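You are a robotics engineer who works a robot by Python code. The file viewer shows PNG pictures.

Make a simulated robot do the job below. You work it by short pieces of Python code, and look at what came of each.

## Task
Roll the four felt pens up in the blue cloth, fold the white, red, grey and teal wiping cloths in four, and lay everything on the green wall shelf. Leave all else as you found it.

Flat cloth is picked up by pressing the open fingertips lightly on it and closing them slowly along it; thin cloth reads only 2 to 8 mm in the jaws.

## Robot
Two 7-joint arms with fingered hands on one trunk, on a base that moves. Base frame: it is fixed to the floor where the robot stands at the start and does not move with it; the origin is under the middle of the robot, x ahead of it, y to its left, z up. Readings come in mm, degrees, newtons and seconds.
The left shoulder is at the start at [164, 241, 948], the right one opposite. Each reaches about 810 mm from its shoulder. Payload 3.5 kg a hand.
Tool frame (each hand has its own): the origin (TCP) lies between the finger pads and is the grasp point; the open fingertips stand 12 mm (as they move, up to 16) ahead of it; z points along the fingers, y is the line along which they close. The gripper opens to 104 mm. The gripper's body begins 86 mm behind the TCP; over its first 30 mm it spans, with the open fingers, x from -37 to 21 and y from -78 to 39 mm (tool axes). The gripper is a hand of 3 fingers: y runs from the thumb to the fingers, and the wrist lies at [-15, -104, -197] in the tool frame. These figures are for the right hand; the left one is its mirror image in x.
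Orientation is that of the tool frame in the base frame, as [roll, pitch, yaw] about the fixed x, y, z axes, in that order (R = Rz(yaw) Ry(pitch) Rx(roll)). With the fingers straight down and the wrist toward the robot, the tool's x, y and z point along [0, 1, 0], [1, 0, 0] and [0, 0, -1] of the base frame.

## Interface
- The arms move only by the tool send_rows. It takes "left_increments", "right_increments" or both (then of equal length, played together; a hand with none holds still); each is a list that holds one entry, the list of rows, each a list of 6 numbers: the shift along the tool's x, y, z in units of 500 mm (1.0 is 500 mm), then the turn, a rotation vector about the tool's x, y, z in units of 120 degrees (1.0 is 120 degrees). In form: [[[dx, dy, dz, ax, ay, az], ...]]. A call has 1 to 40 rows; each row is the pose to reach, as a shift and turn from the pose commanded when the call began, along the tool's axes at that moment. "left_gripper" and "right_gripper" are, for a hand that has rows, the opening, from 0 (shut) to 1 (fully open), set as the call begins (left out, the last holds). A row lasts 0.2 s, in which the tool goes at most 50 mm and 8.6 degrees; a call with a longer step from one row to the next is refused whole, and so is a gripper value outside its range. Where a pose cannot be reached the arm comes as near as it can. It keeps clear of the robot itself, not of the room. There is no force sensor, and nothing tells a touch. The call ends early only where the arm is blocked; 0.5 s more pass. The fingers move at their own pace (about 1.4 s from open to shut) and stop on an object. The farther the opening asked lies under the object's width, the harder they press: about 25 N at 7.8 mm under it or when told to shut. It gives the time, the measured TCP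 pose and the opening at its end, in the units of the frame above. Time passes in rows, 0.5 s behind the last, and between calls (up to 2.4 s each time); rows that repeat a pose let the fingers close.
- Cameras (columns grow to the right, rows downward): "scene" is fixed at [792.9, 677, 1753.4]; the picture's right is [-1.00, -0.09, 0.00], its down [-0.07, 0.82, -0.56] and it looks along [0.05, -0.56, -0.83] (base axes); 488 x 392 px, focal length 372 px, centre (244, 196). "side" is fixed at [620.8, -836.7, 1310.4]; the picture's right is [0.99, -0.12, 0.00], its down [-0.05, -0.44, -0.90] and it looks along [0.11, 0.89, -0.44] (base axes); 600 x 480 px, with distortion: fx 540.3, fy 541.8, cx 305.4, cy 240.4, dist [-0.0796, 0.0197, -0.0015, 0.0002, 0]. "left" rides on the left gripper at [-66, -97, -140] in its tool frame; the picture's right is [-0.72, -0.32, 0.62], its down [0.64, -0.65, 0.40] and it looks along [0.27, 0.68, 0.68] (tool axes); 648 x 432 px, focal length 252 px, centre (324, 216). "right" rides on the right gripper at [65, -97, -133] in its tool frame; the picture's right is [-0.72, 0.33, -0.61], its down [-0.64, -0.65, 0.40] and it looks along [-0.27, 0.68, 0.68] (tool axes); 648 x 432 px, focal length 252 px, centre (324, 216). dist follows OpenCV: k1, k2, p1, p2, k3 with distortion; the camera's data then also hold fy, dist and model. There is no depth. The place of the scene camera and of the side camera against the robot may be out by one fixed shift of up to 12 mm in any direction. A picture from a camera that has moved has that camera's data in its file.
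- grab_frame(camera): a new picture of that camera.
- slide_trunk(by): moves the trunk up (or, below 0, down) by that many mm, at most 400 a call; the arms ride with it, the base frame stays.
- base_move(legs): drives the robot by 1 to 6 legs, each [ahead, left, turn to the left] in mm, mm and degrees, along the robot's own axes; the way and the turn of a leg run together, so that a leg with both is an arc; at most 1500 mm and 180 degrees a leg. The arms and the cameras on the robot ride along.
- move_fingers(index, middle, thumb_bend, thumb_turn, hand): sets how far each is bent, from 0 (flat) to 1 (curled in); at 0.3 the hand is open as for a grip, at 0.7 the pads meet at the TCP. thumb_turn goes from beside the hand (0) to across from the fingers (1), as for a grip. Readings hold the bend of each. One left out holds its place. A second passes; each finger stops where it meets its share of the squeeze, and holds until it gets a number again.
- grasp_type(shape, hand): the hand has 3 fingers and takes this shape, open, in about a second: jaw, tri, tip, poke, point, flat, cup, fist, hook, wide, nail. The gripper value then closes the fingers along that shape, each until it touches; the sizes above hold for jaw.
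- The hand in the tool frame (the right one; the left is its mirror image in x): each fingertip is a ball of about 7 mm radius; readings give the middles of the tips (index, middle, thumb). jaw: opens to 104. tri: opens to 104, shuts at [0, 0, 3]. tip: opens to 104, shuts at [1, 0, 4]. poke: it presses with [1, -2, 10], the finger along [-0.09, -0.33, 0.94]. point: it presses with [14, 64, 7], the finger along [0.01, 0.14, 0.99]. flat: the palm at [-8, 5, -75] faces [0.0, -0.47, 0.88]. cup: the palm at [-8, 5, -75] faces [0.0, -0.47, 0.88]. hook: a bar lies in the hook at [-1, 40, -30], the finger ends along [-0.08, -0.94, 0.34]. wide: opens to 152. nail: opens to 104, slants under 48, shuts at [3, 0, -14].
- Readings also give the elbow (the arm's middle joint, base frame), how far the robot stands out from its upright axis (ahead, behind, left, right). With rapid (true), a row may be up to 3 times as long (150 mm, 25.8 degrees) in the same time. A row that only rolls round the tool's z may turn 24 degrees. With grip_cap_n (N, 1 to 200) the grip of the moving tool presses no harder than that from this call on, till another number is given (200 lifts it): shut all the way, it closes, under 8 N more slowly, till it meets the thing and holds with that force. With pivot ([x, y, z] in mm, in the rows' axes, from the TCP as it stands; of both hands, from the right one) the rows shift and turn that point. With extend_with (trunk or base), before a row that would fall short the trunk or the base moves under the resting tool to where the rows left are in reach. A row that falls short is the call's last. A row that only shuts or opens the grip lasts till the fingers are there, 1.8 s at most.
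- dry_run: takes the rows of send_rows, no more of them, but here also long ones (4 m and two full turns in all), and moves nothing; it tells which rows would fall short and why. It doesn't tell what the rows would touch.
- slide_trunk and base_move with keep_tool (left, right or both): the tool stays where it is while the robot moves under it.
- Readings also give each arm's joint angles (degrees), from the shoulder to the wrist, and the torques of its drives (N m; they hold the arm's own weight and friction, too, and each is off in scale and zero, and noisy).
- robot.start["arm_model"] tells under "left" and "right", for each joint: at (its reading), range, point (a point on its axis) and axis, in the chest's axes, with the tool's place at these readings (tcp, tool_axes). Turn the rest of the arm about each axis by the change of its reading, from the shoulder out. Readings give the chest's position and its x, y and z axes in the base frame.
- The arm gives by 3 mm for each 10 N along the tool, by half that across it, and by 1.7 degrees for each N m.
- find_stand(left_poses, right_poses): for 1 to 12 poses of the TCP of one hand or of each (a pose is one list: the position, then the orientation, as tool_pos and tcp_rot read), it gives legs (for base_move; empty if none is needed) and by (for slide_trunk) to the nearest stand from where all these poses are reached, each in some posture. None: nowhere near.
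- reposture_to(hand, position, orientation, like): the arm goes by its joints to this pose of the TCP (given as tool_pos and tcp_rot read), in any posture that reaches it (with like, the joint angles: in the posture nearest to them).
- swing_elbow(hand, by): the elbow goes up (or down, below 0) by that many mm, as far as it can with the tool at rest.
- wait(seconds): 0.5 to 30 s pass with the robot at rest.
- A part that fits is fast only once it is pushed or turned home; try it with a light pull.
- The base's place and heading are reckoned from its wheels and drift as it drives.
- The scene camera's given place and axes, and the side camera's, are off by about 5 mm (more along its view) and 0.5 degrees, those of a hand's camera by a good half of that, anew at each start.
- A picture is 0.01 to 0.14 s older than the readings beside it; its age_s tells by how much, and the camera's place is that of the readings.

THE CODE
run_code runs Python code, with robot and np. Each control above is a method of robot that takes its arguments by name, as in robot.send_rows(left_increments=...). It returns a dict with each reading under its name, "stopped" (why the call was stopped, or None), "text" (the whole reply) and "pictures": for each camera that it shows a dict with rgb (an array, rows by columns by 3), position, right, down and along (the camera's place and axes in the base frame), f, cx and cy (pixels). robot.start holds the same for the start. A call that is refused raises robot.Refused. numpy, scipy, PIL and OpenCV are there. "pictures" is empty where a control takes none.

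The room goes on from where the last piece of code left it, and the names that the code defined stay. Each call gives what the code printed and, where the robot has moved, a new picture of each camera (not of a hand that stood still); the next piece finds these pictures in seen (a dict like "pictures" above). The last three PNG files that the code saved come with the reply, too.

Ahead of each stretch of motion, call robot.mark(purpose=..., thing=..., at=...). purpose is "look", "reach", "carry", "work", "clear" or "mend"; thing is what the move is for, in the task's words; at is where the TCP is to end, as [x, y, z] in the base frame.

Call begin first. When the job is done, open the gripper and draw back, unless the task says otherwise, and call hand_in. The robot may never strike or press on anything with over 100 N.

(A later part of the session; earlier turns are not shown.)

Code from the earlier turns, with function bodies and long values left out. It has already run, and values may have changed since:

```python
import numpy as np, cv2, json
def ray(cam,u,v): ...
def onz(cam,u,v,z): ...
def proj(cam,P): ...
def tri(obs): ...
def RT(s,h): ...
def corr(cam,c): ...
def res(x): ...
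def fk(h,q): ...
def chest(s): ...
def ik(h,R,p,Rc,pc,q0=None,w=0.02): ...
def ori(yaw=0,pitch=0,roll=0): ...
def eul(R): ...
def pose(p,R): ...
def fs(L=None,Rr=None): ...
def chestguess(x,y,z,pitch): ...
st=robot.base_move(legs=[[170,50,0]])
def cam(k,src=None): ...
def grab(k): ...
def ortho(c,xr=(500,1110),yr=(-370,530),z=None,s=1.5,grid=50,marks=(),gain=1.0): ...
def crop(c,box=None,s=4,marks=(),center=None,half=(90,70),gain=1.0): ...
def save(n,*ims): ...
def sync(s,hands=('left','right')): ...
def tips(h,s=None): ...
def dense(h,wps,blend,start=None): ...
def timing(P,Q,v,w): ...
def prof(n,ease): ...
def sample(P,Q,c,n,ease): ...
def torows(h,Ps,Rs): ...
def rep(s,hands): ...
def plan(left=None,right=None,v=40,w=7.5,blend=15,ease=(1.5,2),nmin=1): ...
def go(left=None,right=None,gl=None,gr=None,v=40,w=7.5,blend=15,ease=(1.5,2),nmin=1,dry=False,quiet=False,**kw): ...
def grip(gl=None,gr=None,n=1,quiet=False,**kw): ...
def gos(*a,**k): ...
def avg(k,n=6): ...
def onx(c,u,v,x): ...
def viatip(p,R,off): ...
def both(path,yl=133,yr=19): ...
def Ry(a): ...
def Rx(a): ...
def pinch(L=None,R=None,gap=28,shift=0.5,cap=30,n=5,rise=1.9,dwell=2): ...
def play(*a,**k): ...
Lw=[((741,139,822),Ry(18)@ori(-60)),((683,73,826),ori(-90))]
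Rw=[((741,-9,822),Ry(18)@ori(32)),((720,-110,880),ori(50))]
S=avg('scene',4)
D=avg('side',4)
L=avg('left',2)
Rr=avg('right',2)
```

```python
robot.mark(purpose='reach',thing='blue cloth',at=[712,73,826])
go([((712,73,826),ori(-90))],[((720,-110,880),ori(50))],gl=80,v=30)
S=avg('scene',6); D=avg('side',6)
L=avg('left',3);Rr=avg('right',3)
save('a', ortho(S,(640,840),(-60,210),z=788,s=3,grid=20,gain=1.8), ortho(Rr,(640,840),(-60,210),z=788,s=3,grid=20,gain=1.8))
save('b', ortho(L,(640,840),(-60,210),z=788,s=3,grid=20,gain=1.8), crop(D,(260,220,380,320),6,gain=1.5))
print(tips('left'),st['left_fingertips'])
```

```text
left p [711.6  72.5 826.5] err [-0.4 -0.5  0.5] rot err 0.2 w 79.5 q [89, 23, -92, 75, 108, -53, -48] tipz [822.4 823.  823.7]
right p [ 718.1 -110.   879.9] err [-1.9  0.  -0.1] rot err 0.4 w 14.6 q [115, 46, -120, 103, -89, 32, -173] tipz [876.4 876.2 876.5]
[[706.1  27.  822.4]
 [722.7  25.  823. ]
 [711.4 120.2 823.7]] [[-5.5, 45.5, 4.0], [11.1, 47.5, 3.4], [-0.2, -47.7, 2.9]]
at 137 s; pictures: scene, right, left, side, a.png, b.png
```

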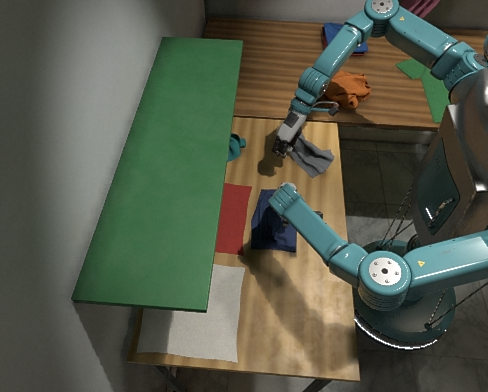

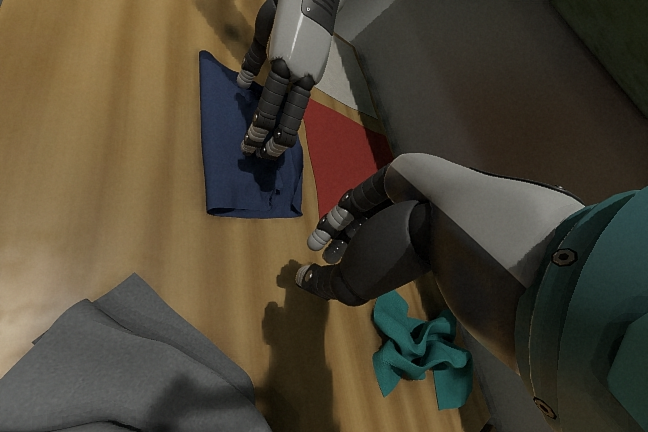

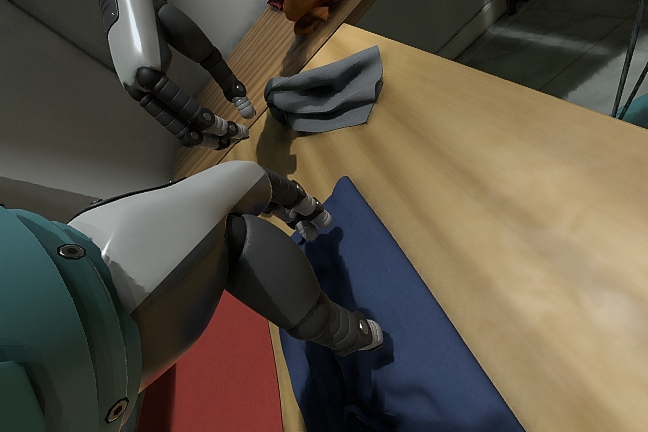

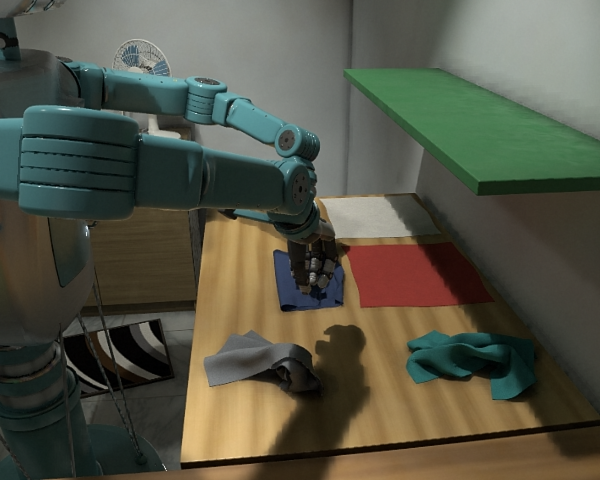

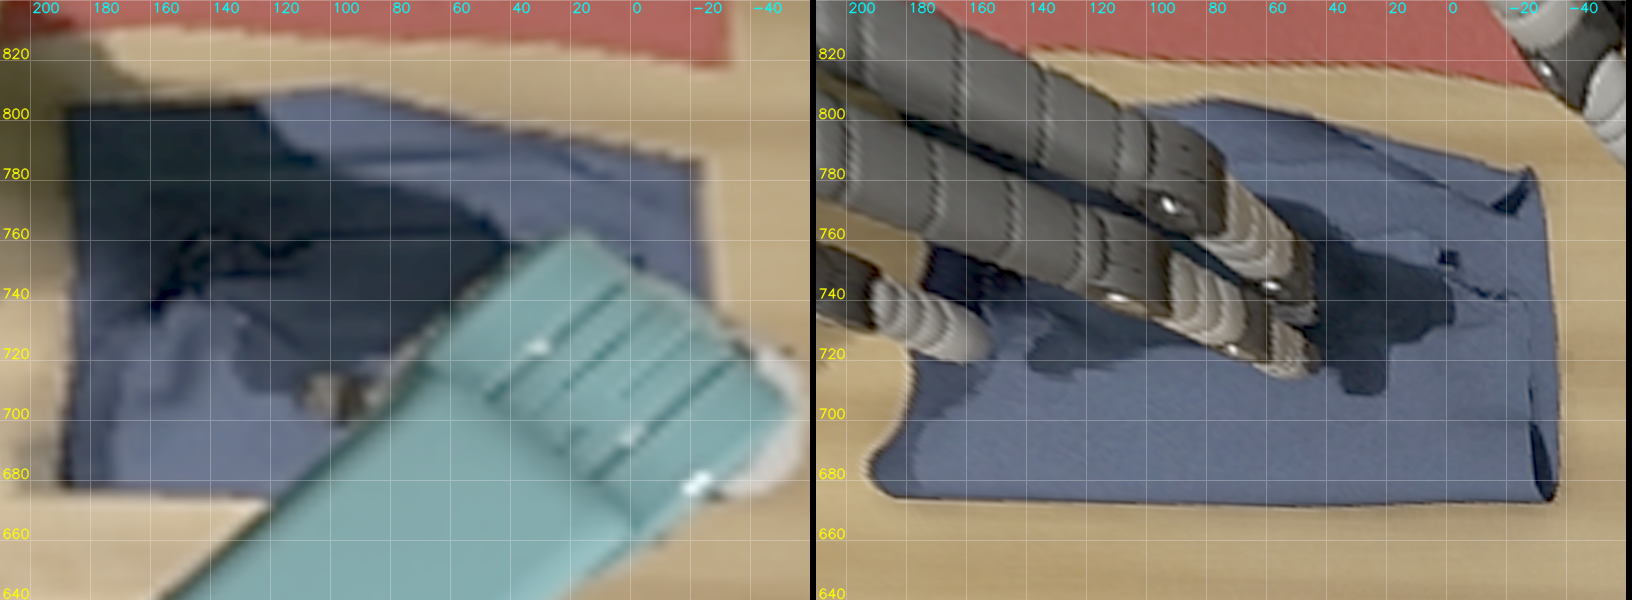

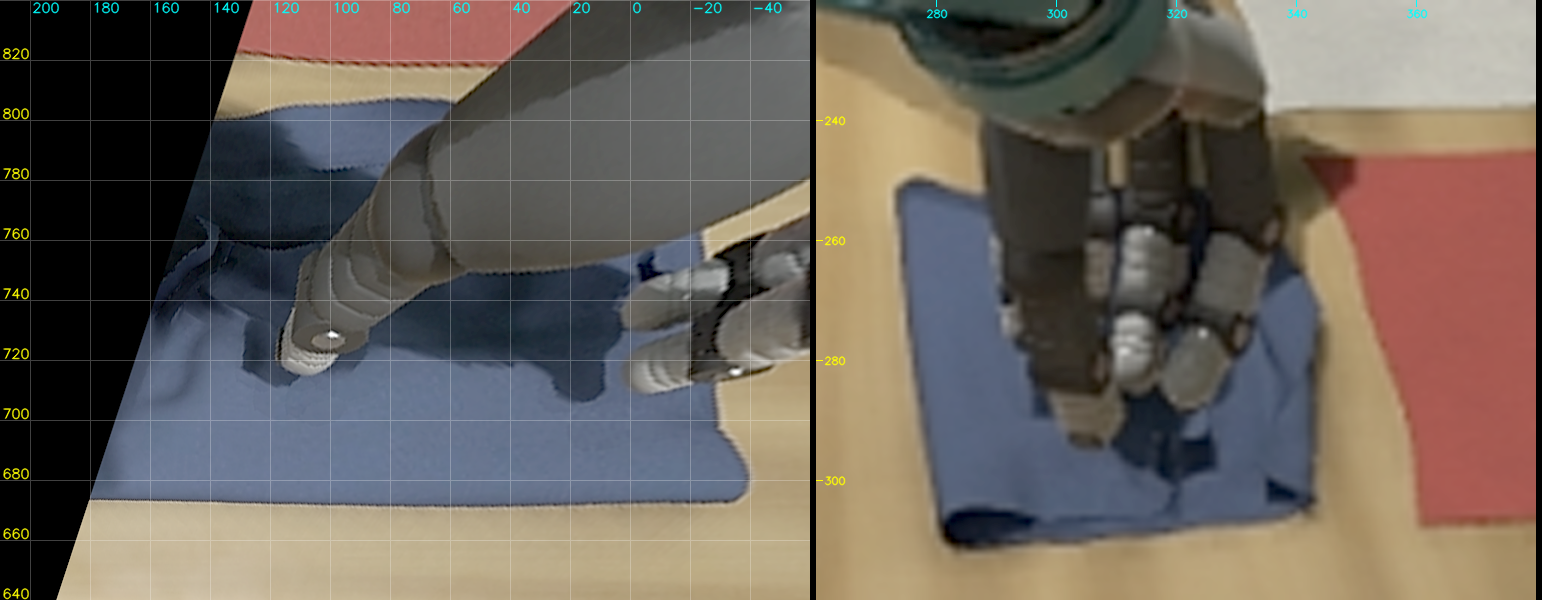

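```python
robot.mark(purpose='work',thing='blue cloth',at=[660,73,804])
go([((712,73,810),),((711,73,803.5),)],v=8,blend=2)
print(st['left_fingertips'],st['left_joint torques'])
go([((660,73,803.5),)],v=9)
print(st['left_fingertips'],st['left_joint torques'])
def look3(xr=(630,830),z=788,yr=(-60,210)):
    global S,D,L,Rr
    S=avg('scene',6); D=avg('side',6)
    L=avg('left',3);Rr=avg('right',3)
    save('a', ortho(S,xr,yr,z=z,s=3,grid=20,gain=2.0), ortho(Rr,xr,yr,z=z,s=3,grid=20,gain=2.2))
    save('b', ortho(L,xr,yr,z=z,s=3,grid=20,gain=2.2), crop(D,(250,225,370,325),6,gain=1.8))
look3()
```

```text
left p [711.   72.4 805.2] err [ 0.  -0.6  1.7] rot err 0.2 w 79.5 q [86, 22, -92, 74, 107, -52, -49] tipz [801.4 801.9 802.1]
[[-5.5, 45.5, 4.0], [11.1, 47.5, 3.4], [-0.2, -47.7, 2.9]] [13.92, 0.23, 5.55, 0.84, 0.13, 0.18, 0.04]
left p [659.2  73.  804.6] err [-0.8  0.   1.1] rot err 0.2 w 79.8 q [88, 28, -96, 90, 100, -46, -37] tipz [800.6 801.3 801.5]
[[-6.8, 46.7, 4.2], [11.1, 47.5, 3.4], [-0.2, -47.7, 2.9]] [14.32, -0.21, 6.38, 0.76, 0.27, 0.14, -0.04]
at 140 s; pictures: scene, left, side, a.png, b.png
```

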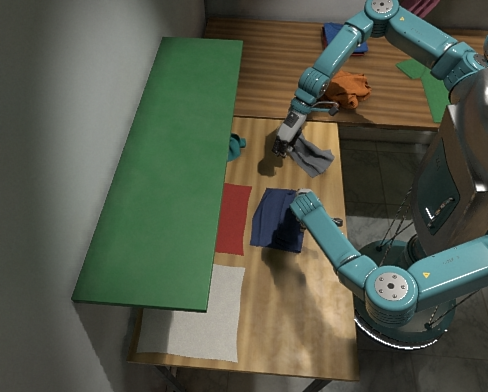

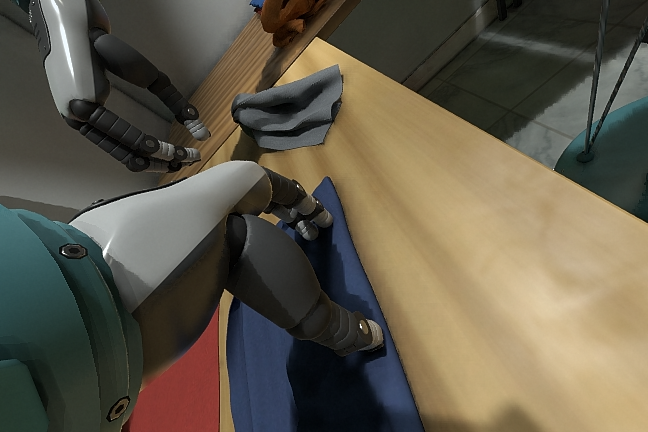

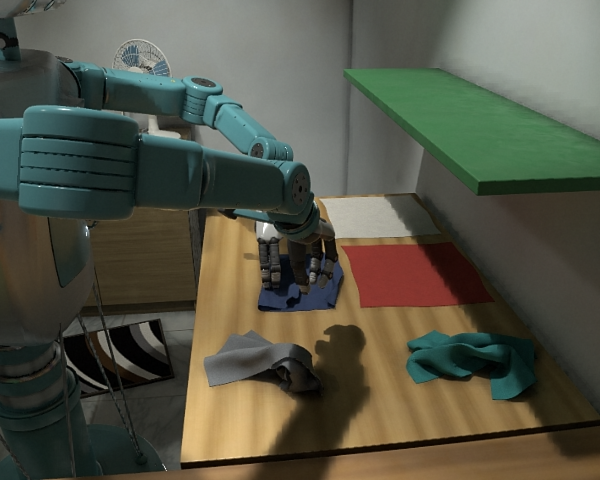

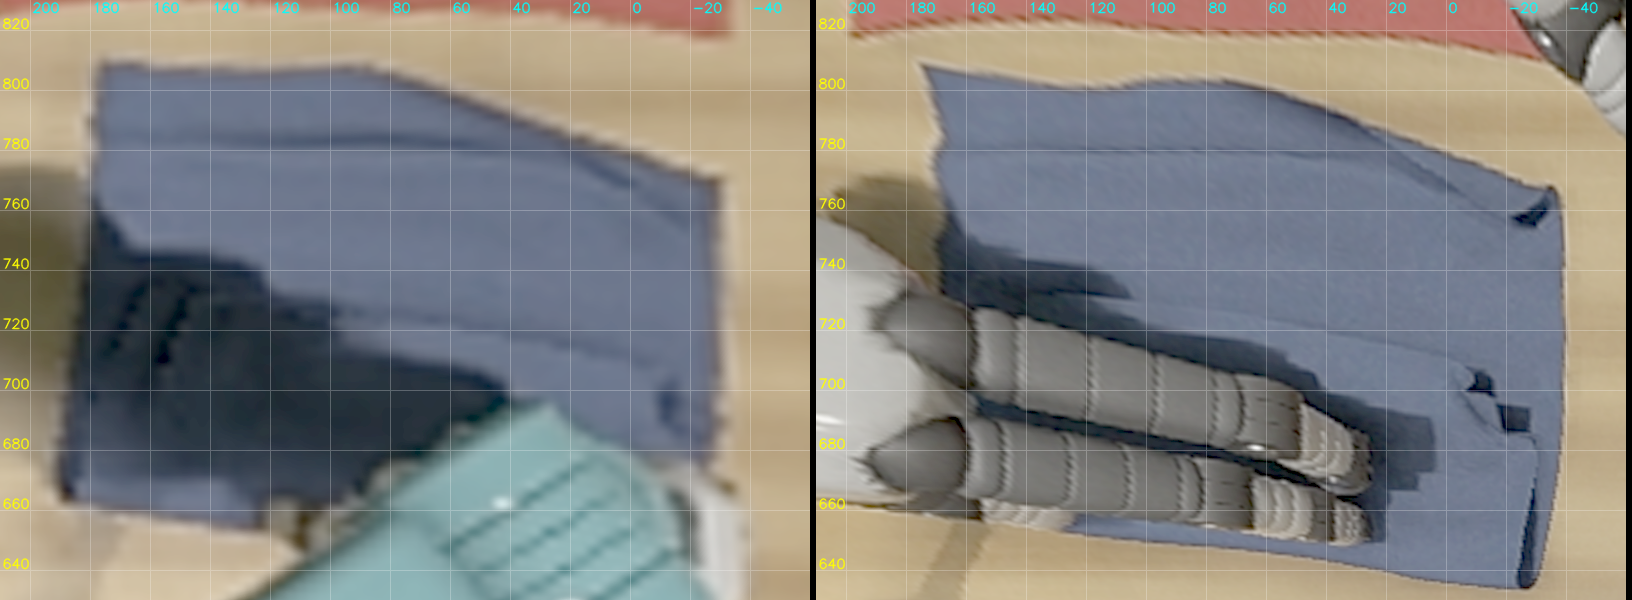

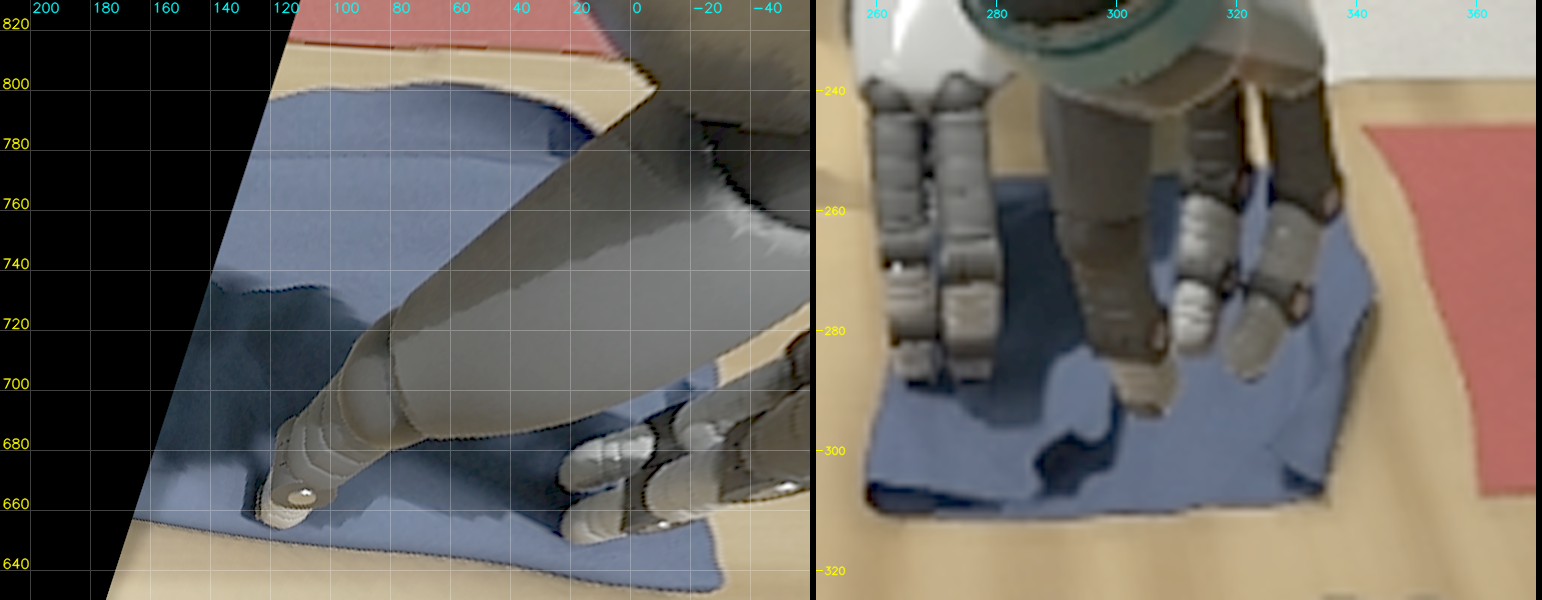

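```python
robot.mark(purpose='work',thing='blue cloth',at=[700,70,804])
Rt=ori(-94,0.9)
print(Rt@np.array([0,-47,3]),Rt@np.array([0,47,3.7]))
go([((664,73,804),Rt),((702,70,804),Rt)],v=8,blend=2)
print(tips('left'),st['left_joint torques'])
look3()
```

```text
[ 3.3 46.8 -3.7] [ -3.3 -46.9  -3. ]
left p [701.4  69.9 805.1] err [-0.6 -0.1  1.1] rot err 0.3 w 79.5 q [86, 22, -91, 75, 108, -53, -53] tipz [801.7 802.5 801.4]
[[691.6  23.7 801.7]
 [709.4  21.7 802.5]
 [704.3 117.5 801.4]] [14.73, -0.23, 6.01, 0.36, 0.14, 0.24, -0.04]
at 142 s; pictures: scene, left, side, a.png, b.png
```

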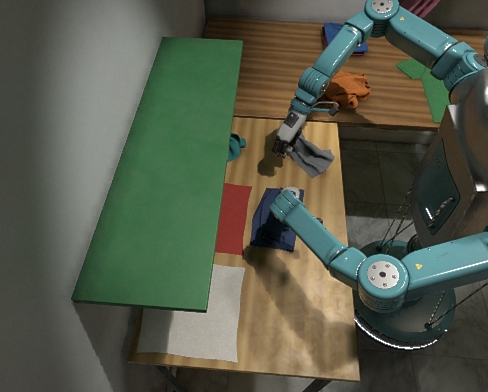

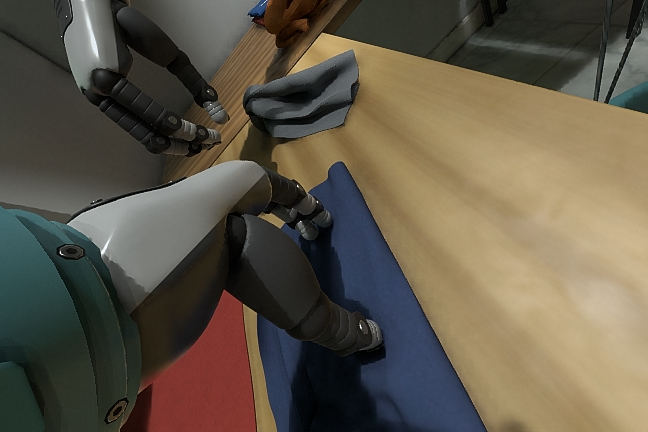

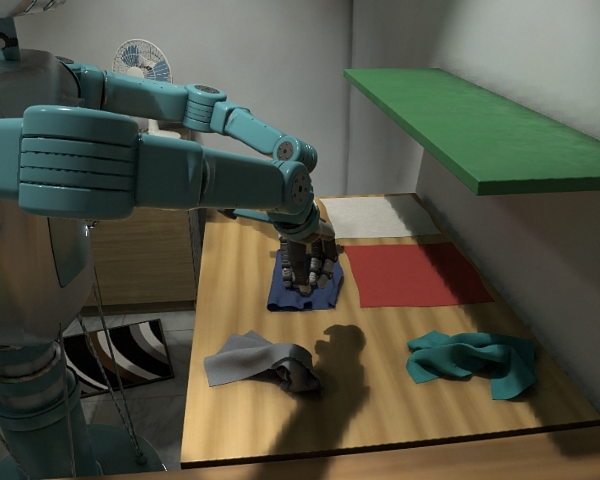

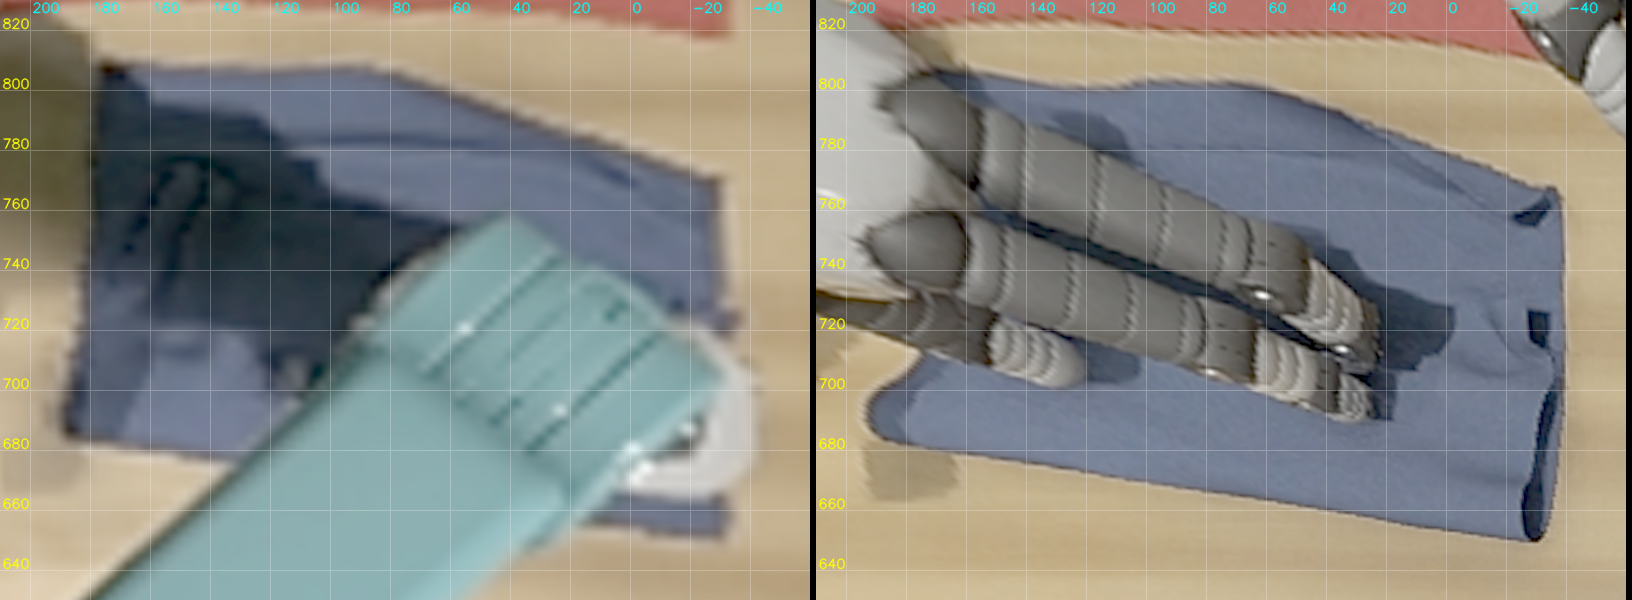

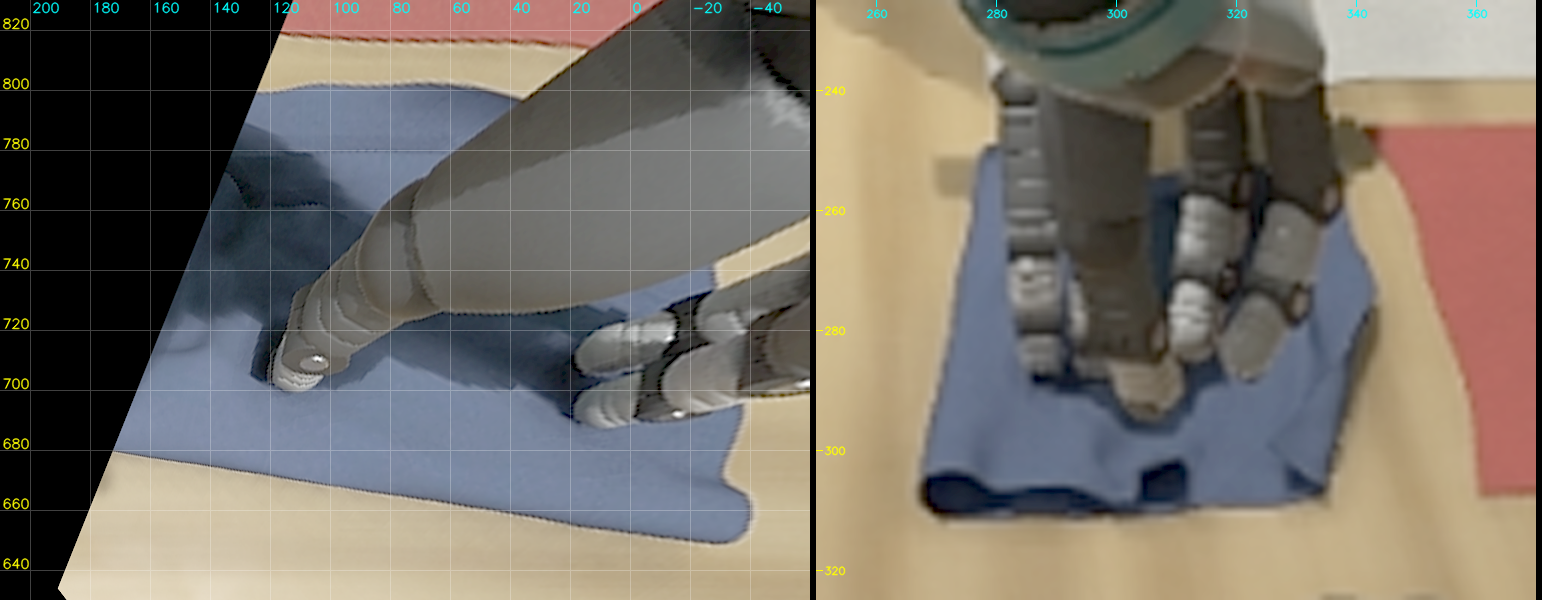

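```python
robot.mark(purpose='mend',thing='blue cloth',at=[636,74,804])
Rt=ori(-96,0.9)
go([((704,70,812),Rt),((713,70,811),Rt),((712,70,804.1),Rt)],v=8,blend=3)
go([((636,76,804.1),ori(-90,0.9))],v=10)
print(tips('left'),st['left_joint torques'])
look3(xr=(610,820))
```

```text
left p [711.7  70.2 805.3] err [-0.3  0.2  1.2] rot err 0.1 w 79.5 q [85, 20, -89, 69, 110, -56, -58] tipz [801.8 802.6 801.7]
left p [635.5  75.8 804.9] err [-0.5 -0.2  0.8] rot err 0.4 w 79.5 q [89, 32, -98, 98, 97, -43, -33] tipz [801.4 802.3 801.3]
[[628.5  29.1 801.4]
 [646.4  28.2 802.3]
 [635.6 123.4 801.3]] [14.02, 0.6, 6.84, 0.97, 0.18, 0.41, 0.03]
at 146 s; pictures: scene, left, side, a.png, b.png
```

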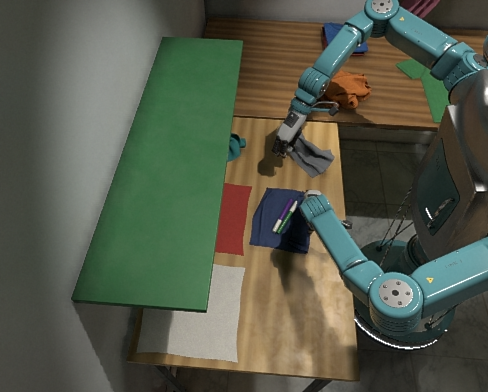

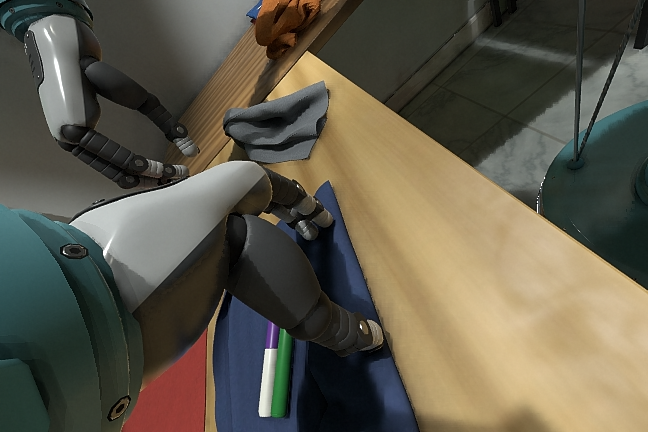

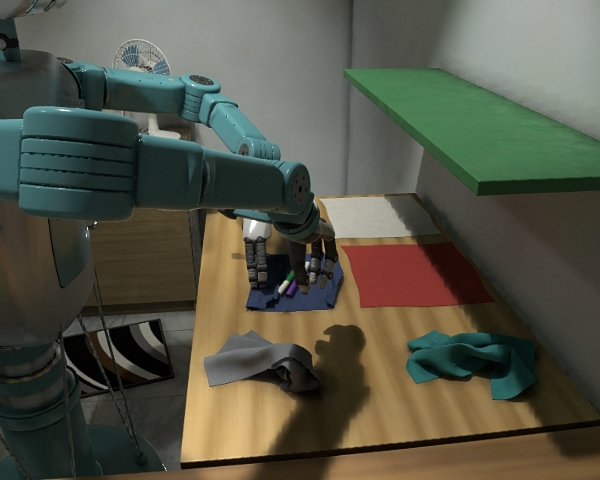

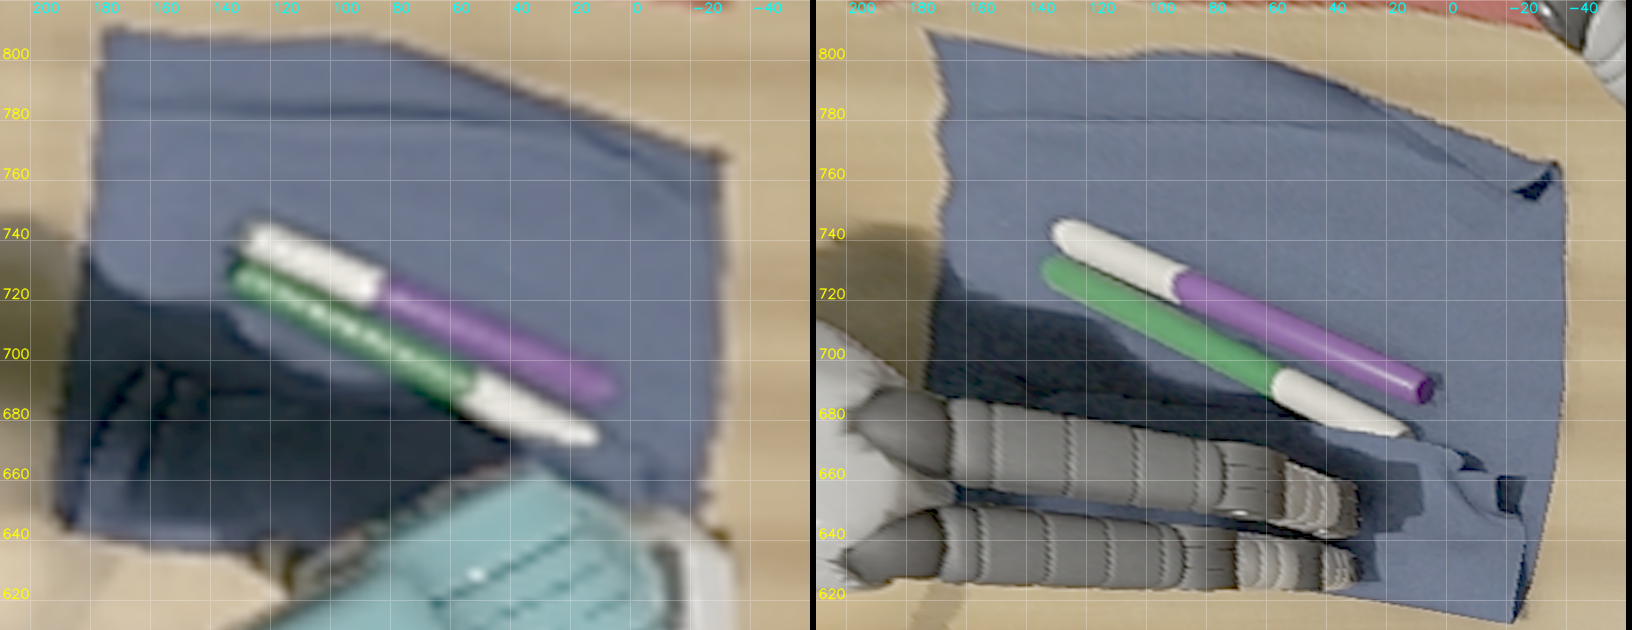

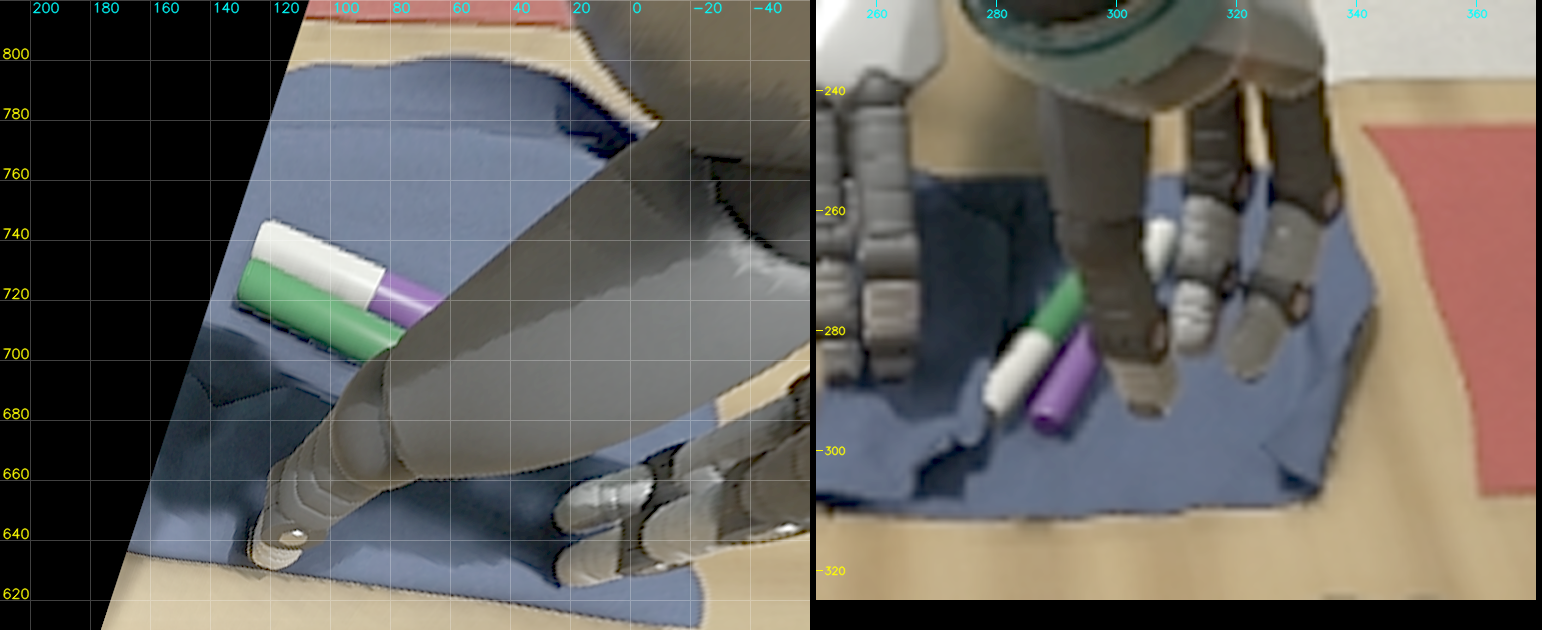

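```python
robot.mark(purpose='mend',thing='felt pens',at=[738,60,822])
go([((640,76,822),ori(-92)),((738,60,822),ori(-110))],v=25)
print(tips('left'))
look3(xr=(600,820))
save('c',crop(Rr,(140,30,330,240),5,gain=2.2),crop(L,(300,150,560,432),3,gain=2.2))
```

```text
left p [737.1  59.8 822.4] err [-0.9 -0.2  0.4] rot err 0.5 w 78.4 q [87, 8, -86, 45, 116, -73, -80] tipz [818.6 819.4 819.1]
[[714.6  18.3 818.6]
 [731.2  11.4 819.4]
 [753.3 104.6 819.1]]
at 148 s; pictures: scene, left, side, a.png, b.png, c.png
```

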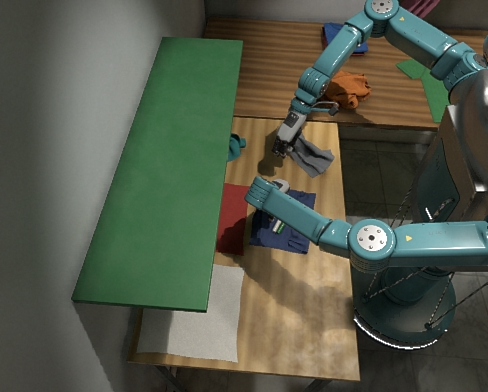

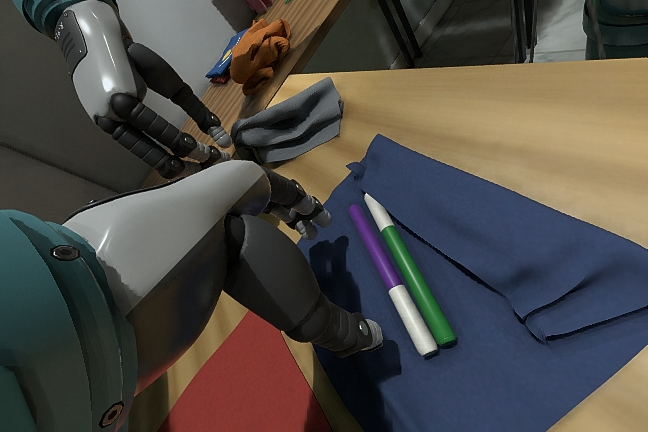

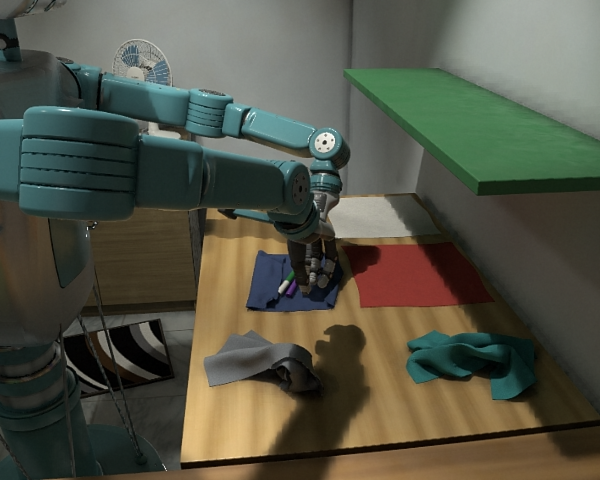

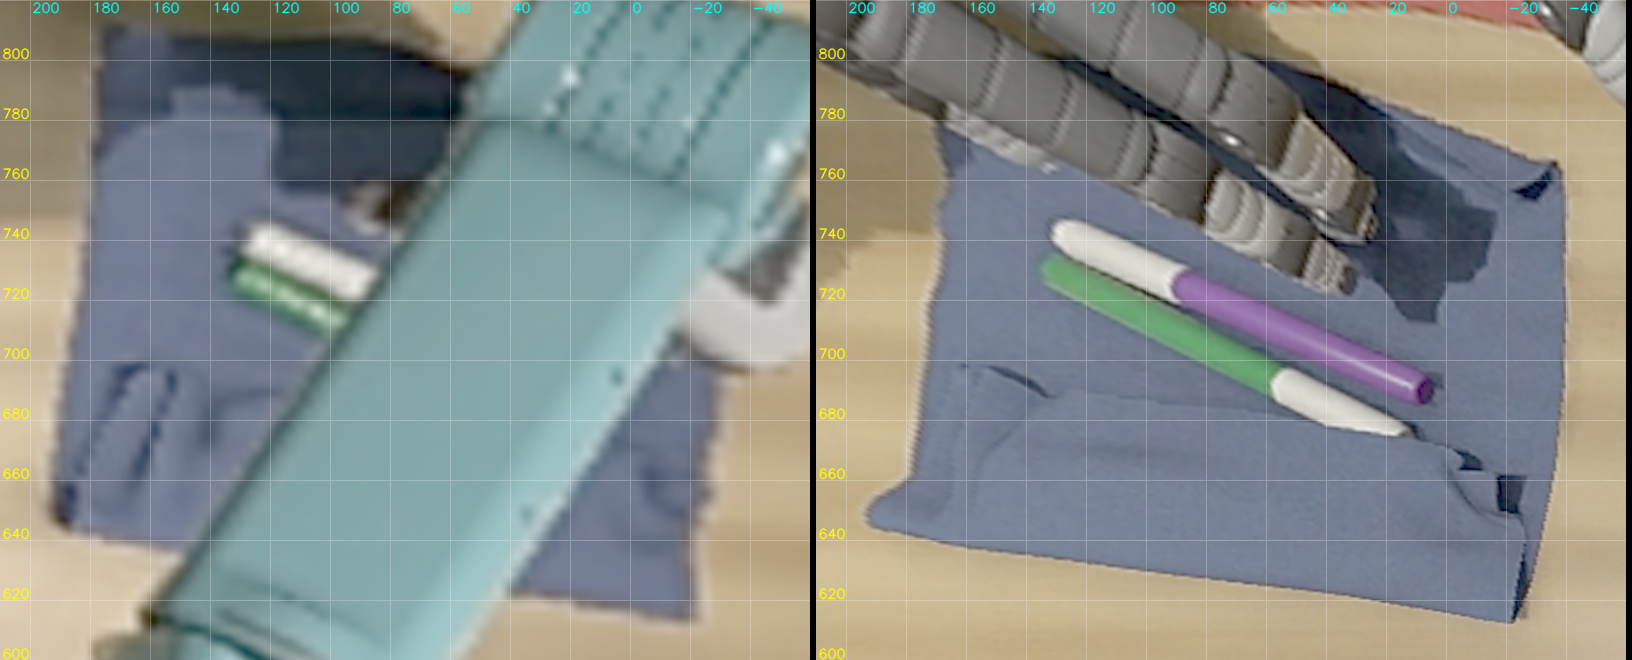

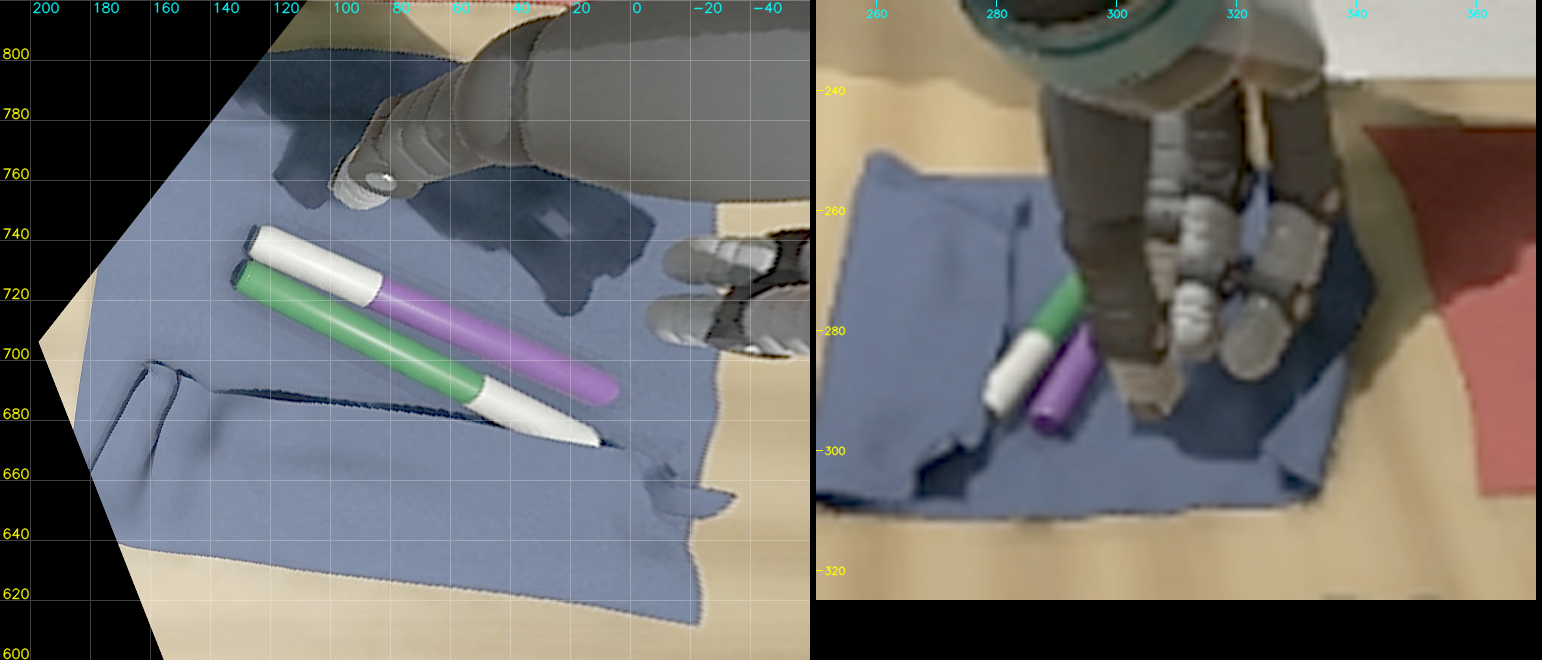

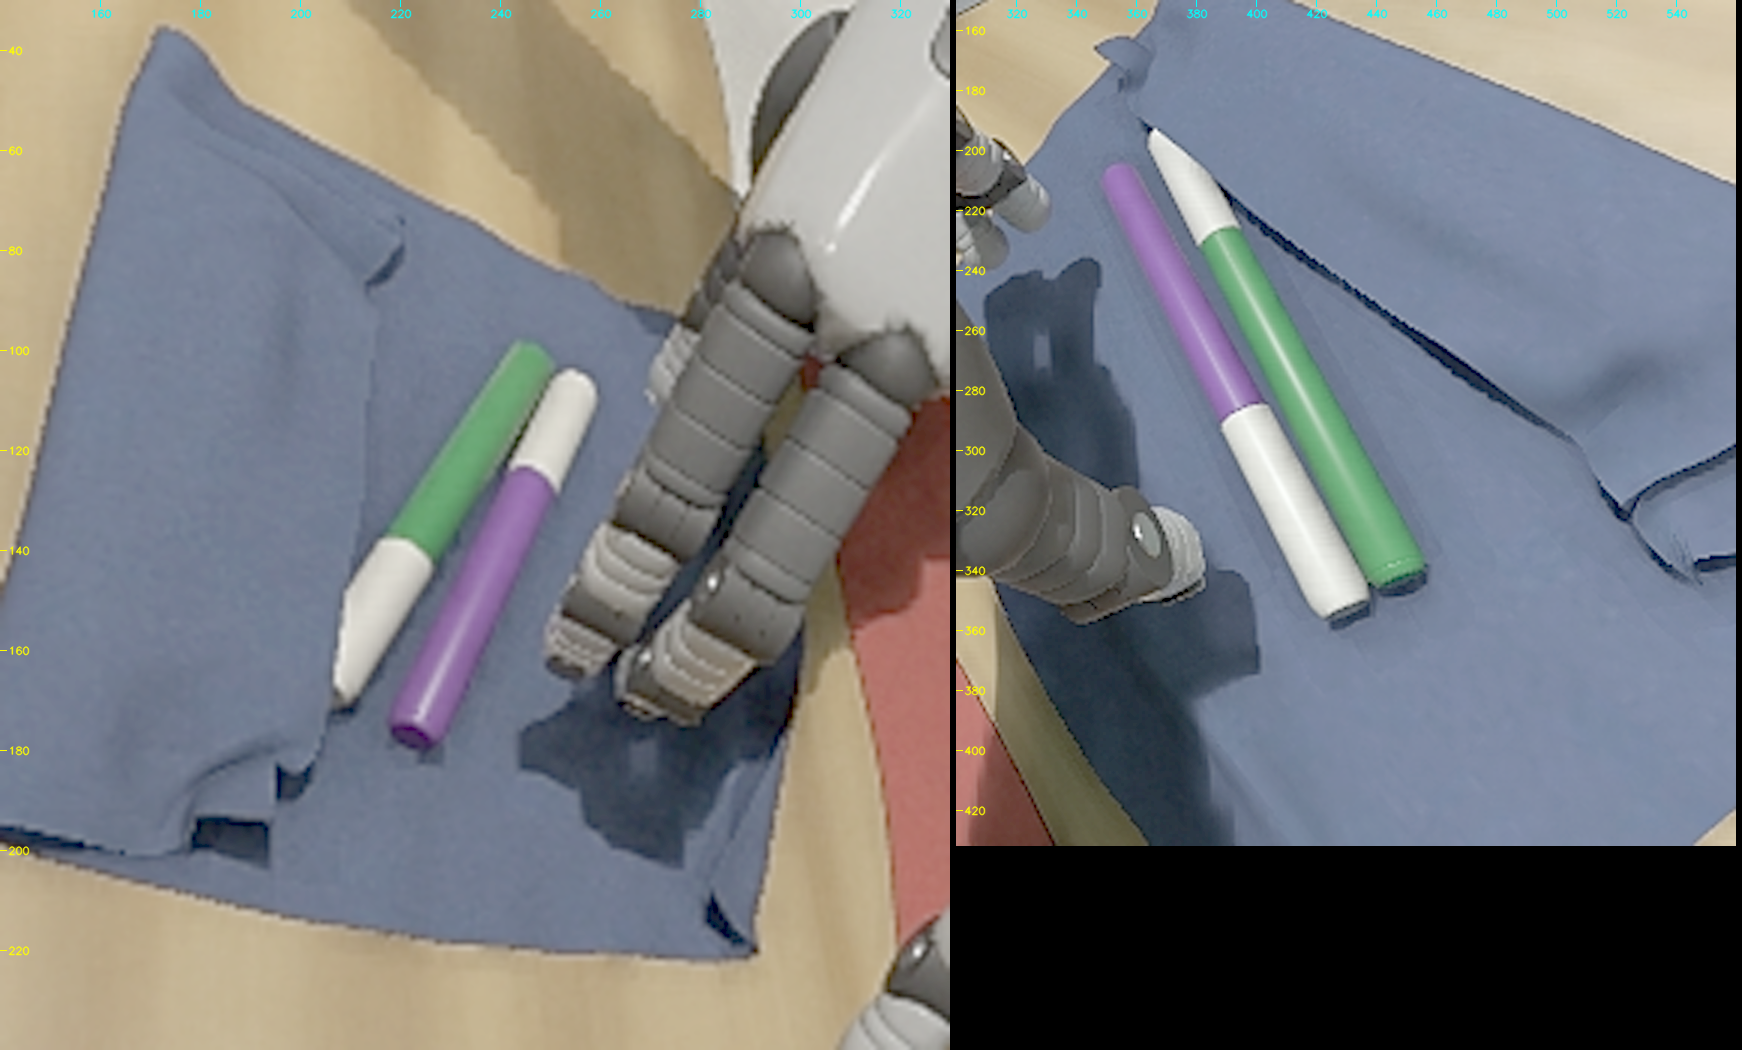

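```python
robot.mark(purpose='mend',thing='felt pens',at=[706,68,794])
go([((738,60,797),ori(-110,0.7)),((735,61,794.2),ori(-109,0.7)),((706,68,794.2),ori(-95,0.7))],v=9,blend=3)
print(tips('left'))
look3(xr=(600,820))
save('c',crop(Rr,(140,30,330,240),5,gain=2.2),crop(L,(300,150,560,432),3,gain=2.2))
```

```text
left p [705.6  67.3 794.8] err [-0.4 -0.7  0.6] rot err 0.3 w 78.4 q [85, 21, -92, 71, 110, -53, -57] tipz [791.3 792.2 791.2]
[[694.8  21.3 791.3]
 [712.6  19.  792.2]
 [709.5 114.8 791.2]]
at 150 s; pictures: scene, left, side, a.png, b.png, c.png
```

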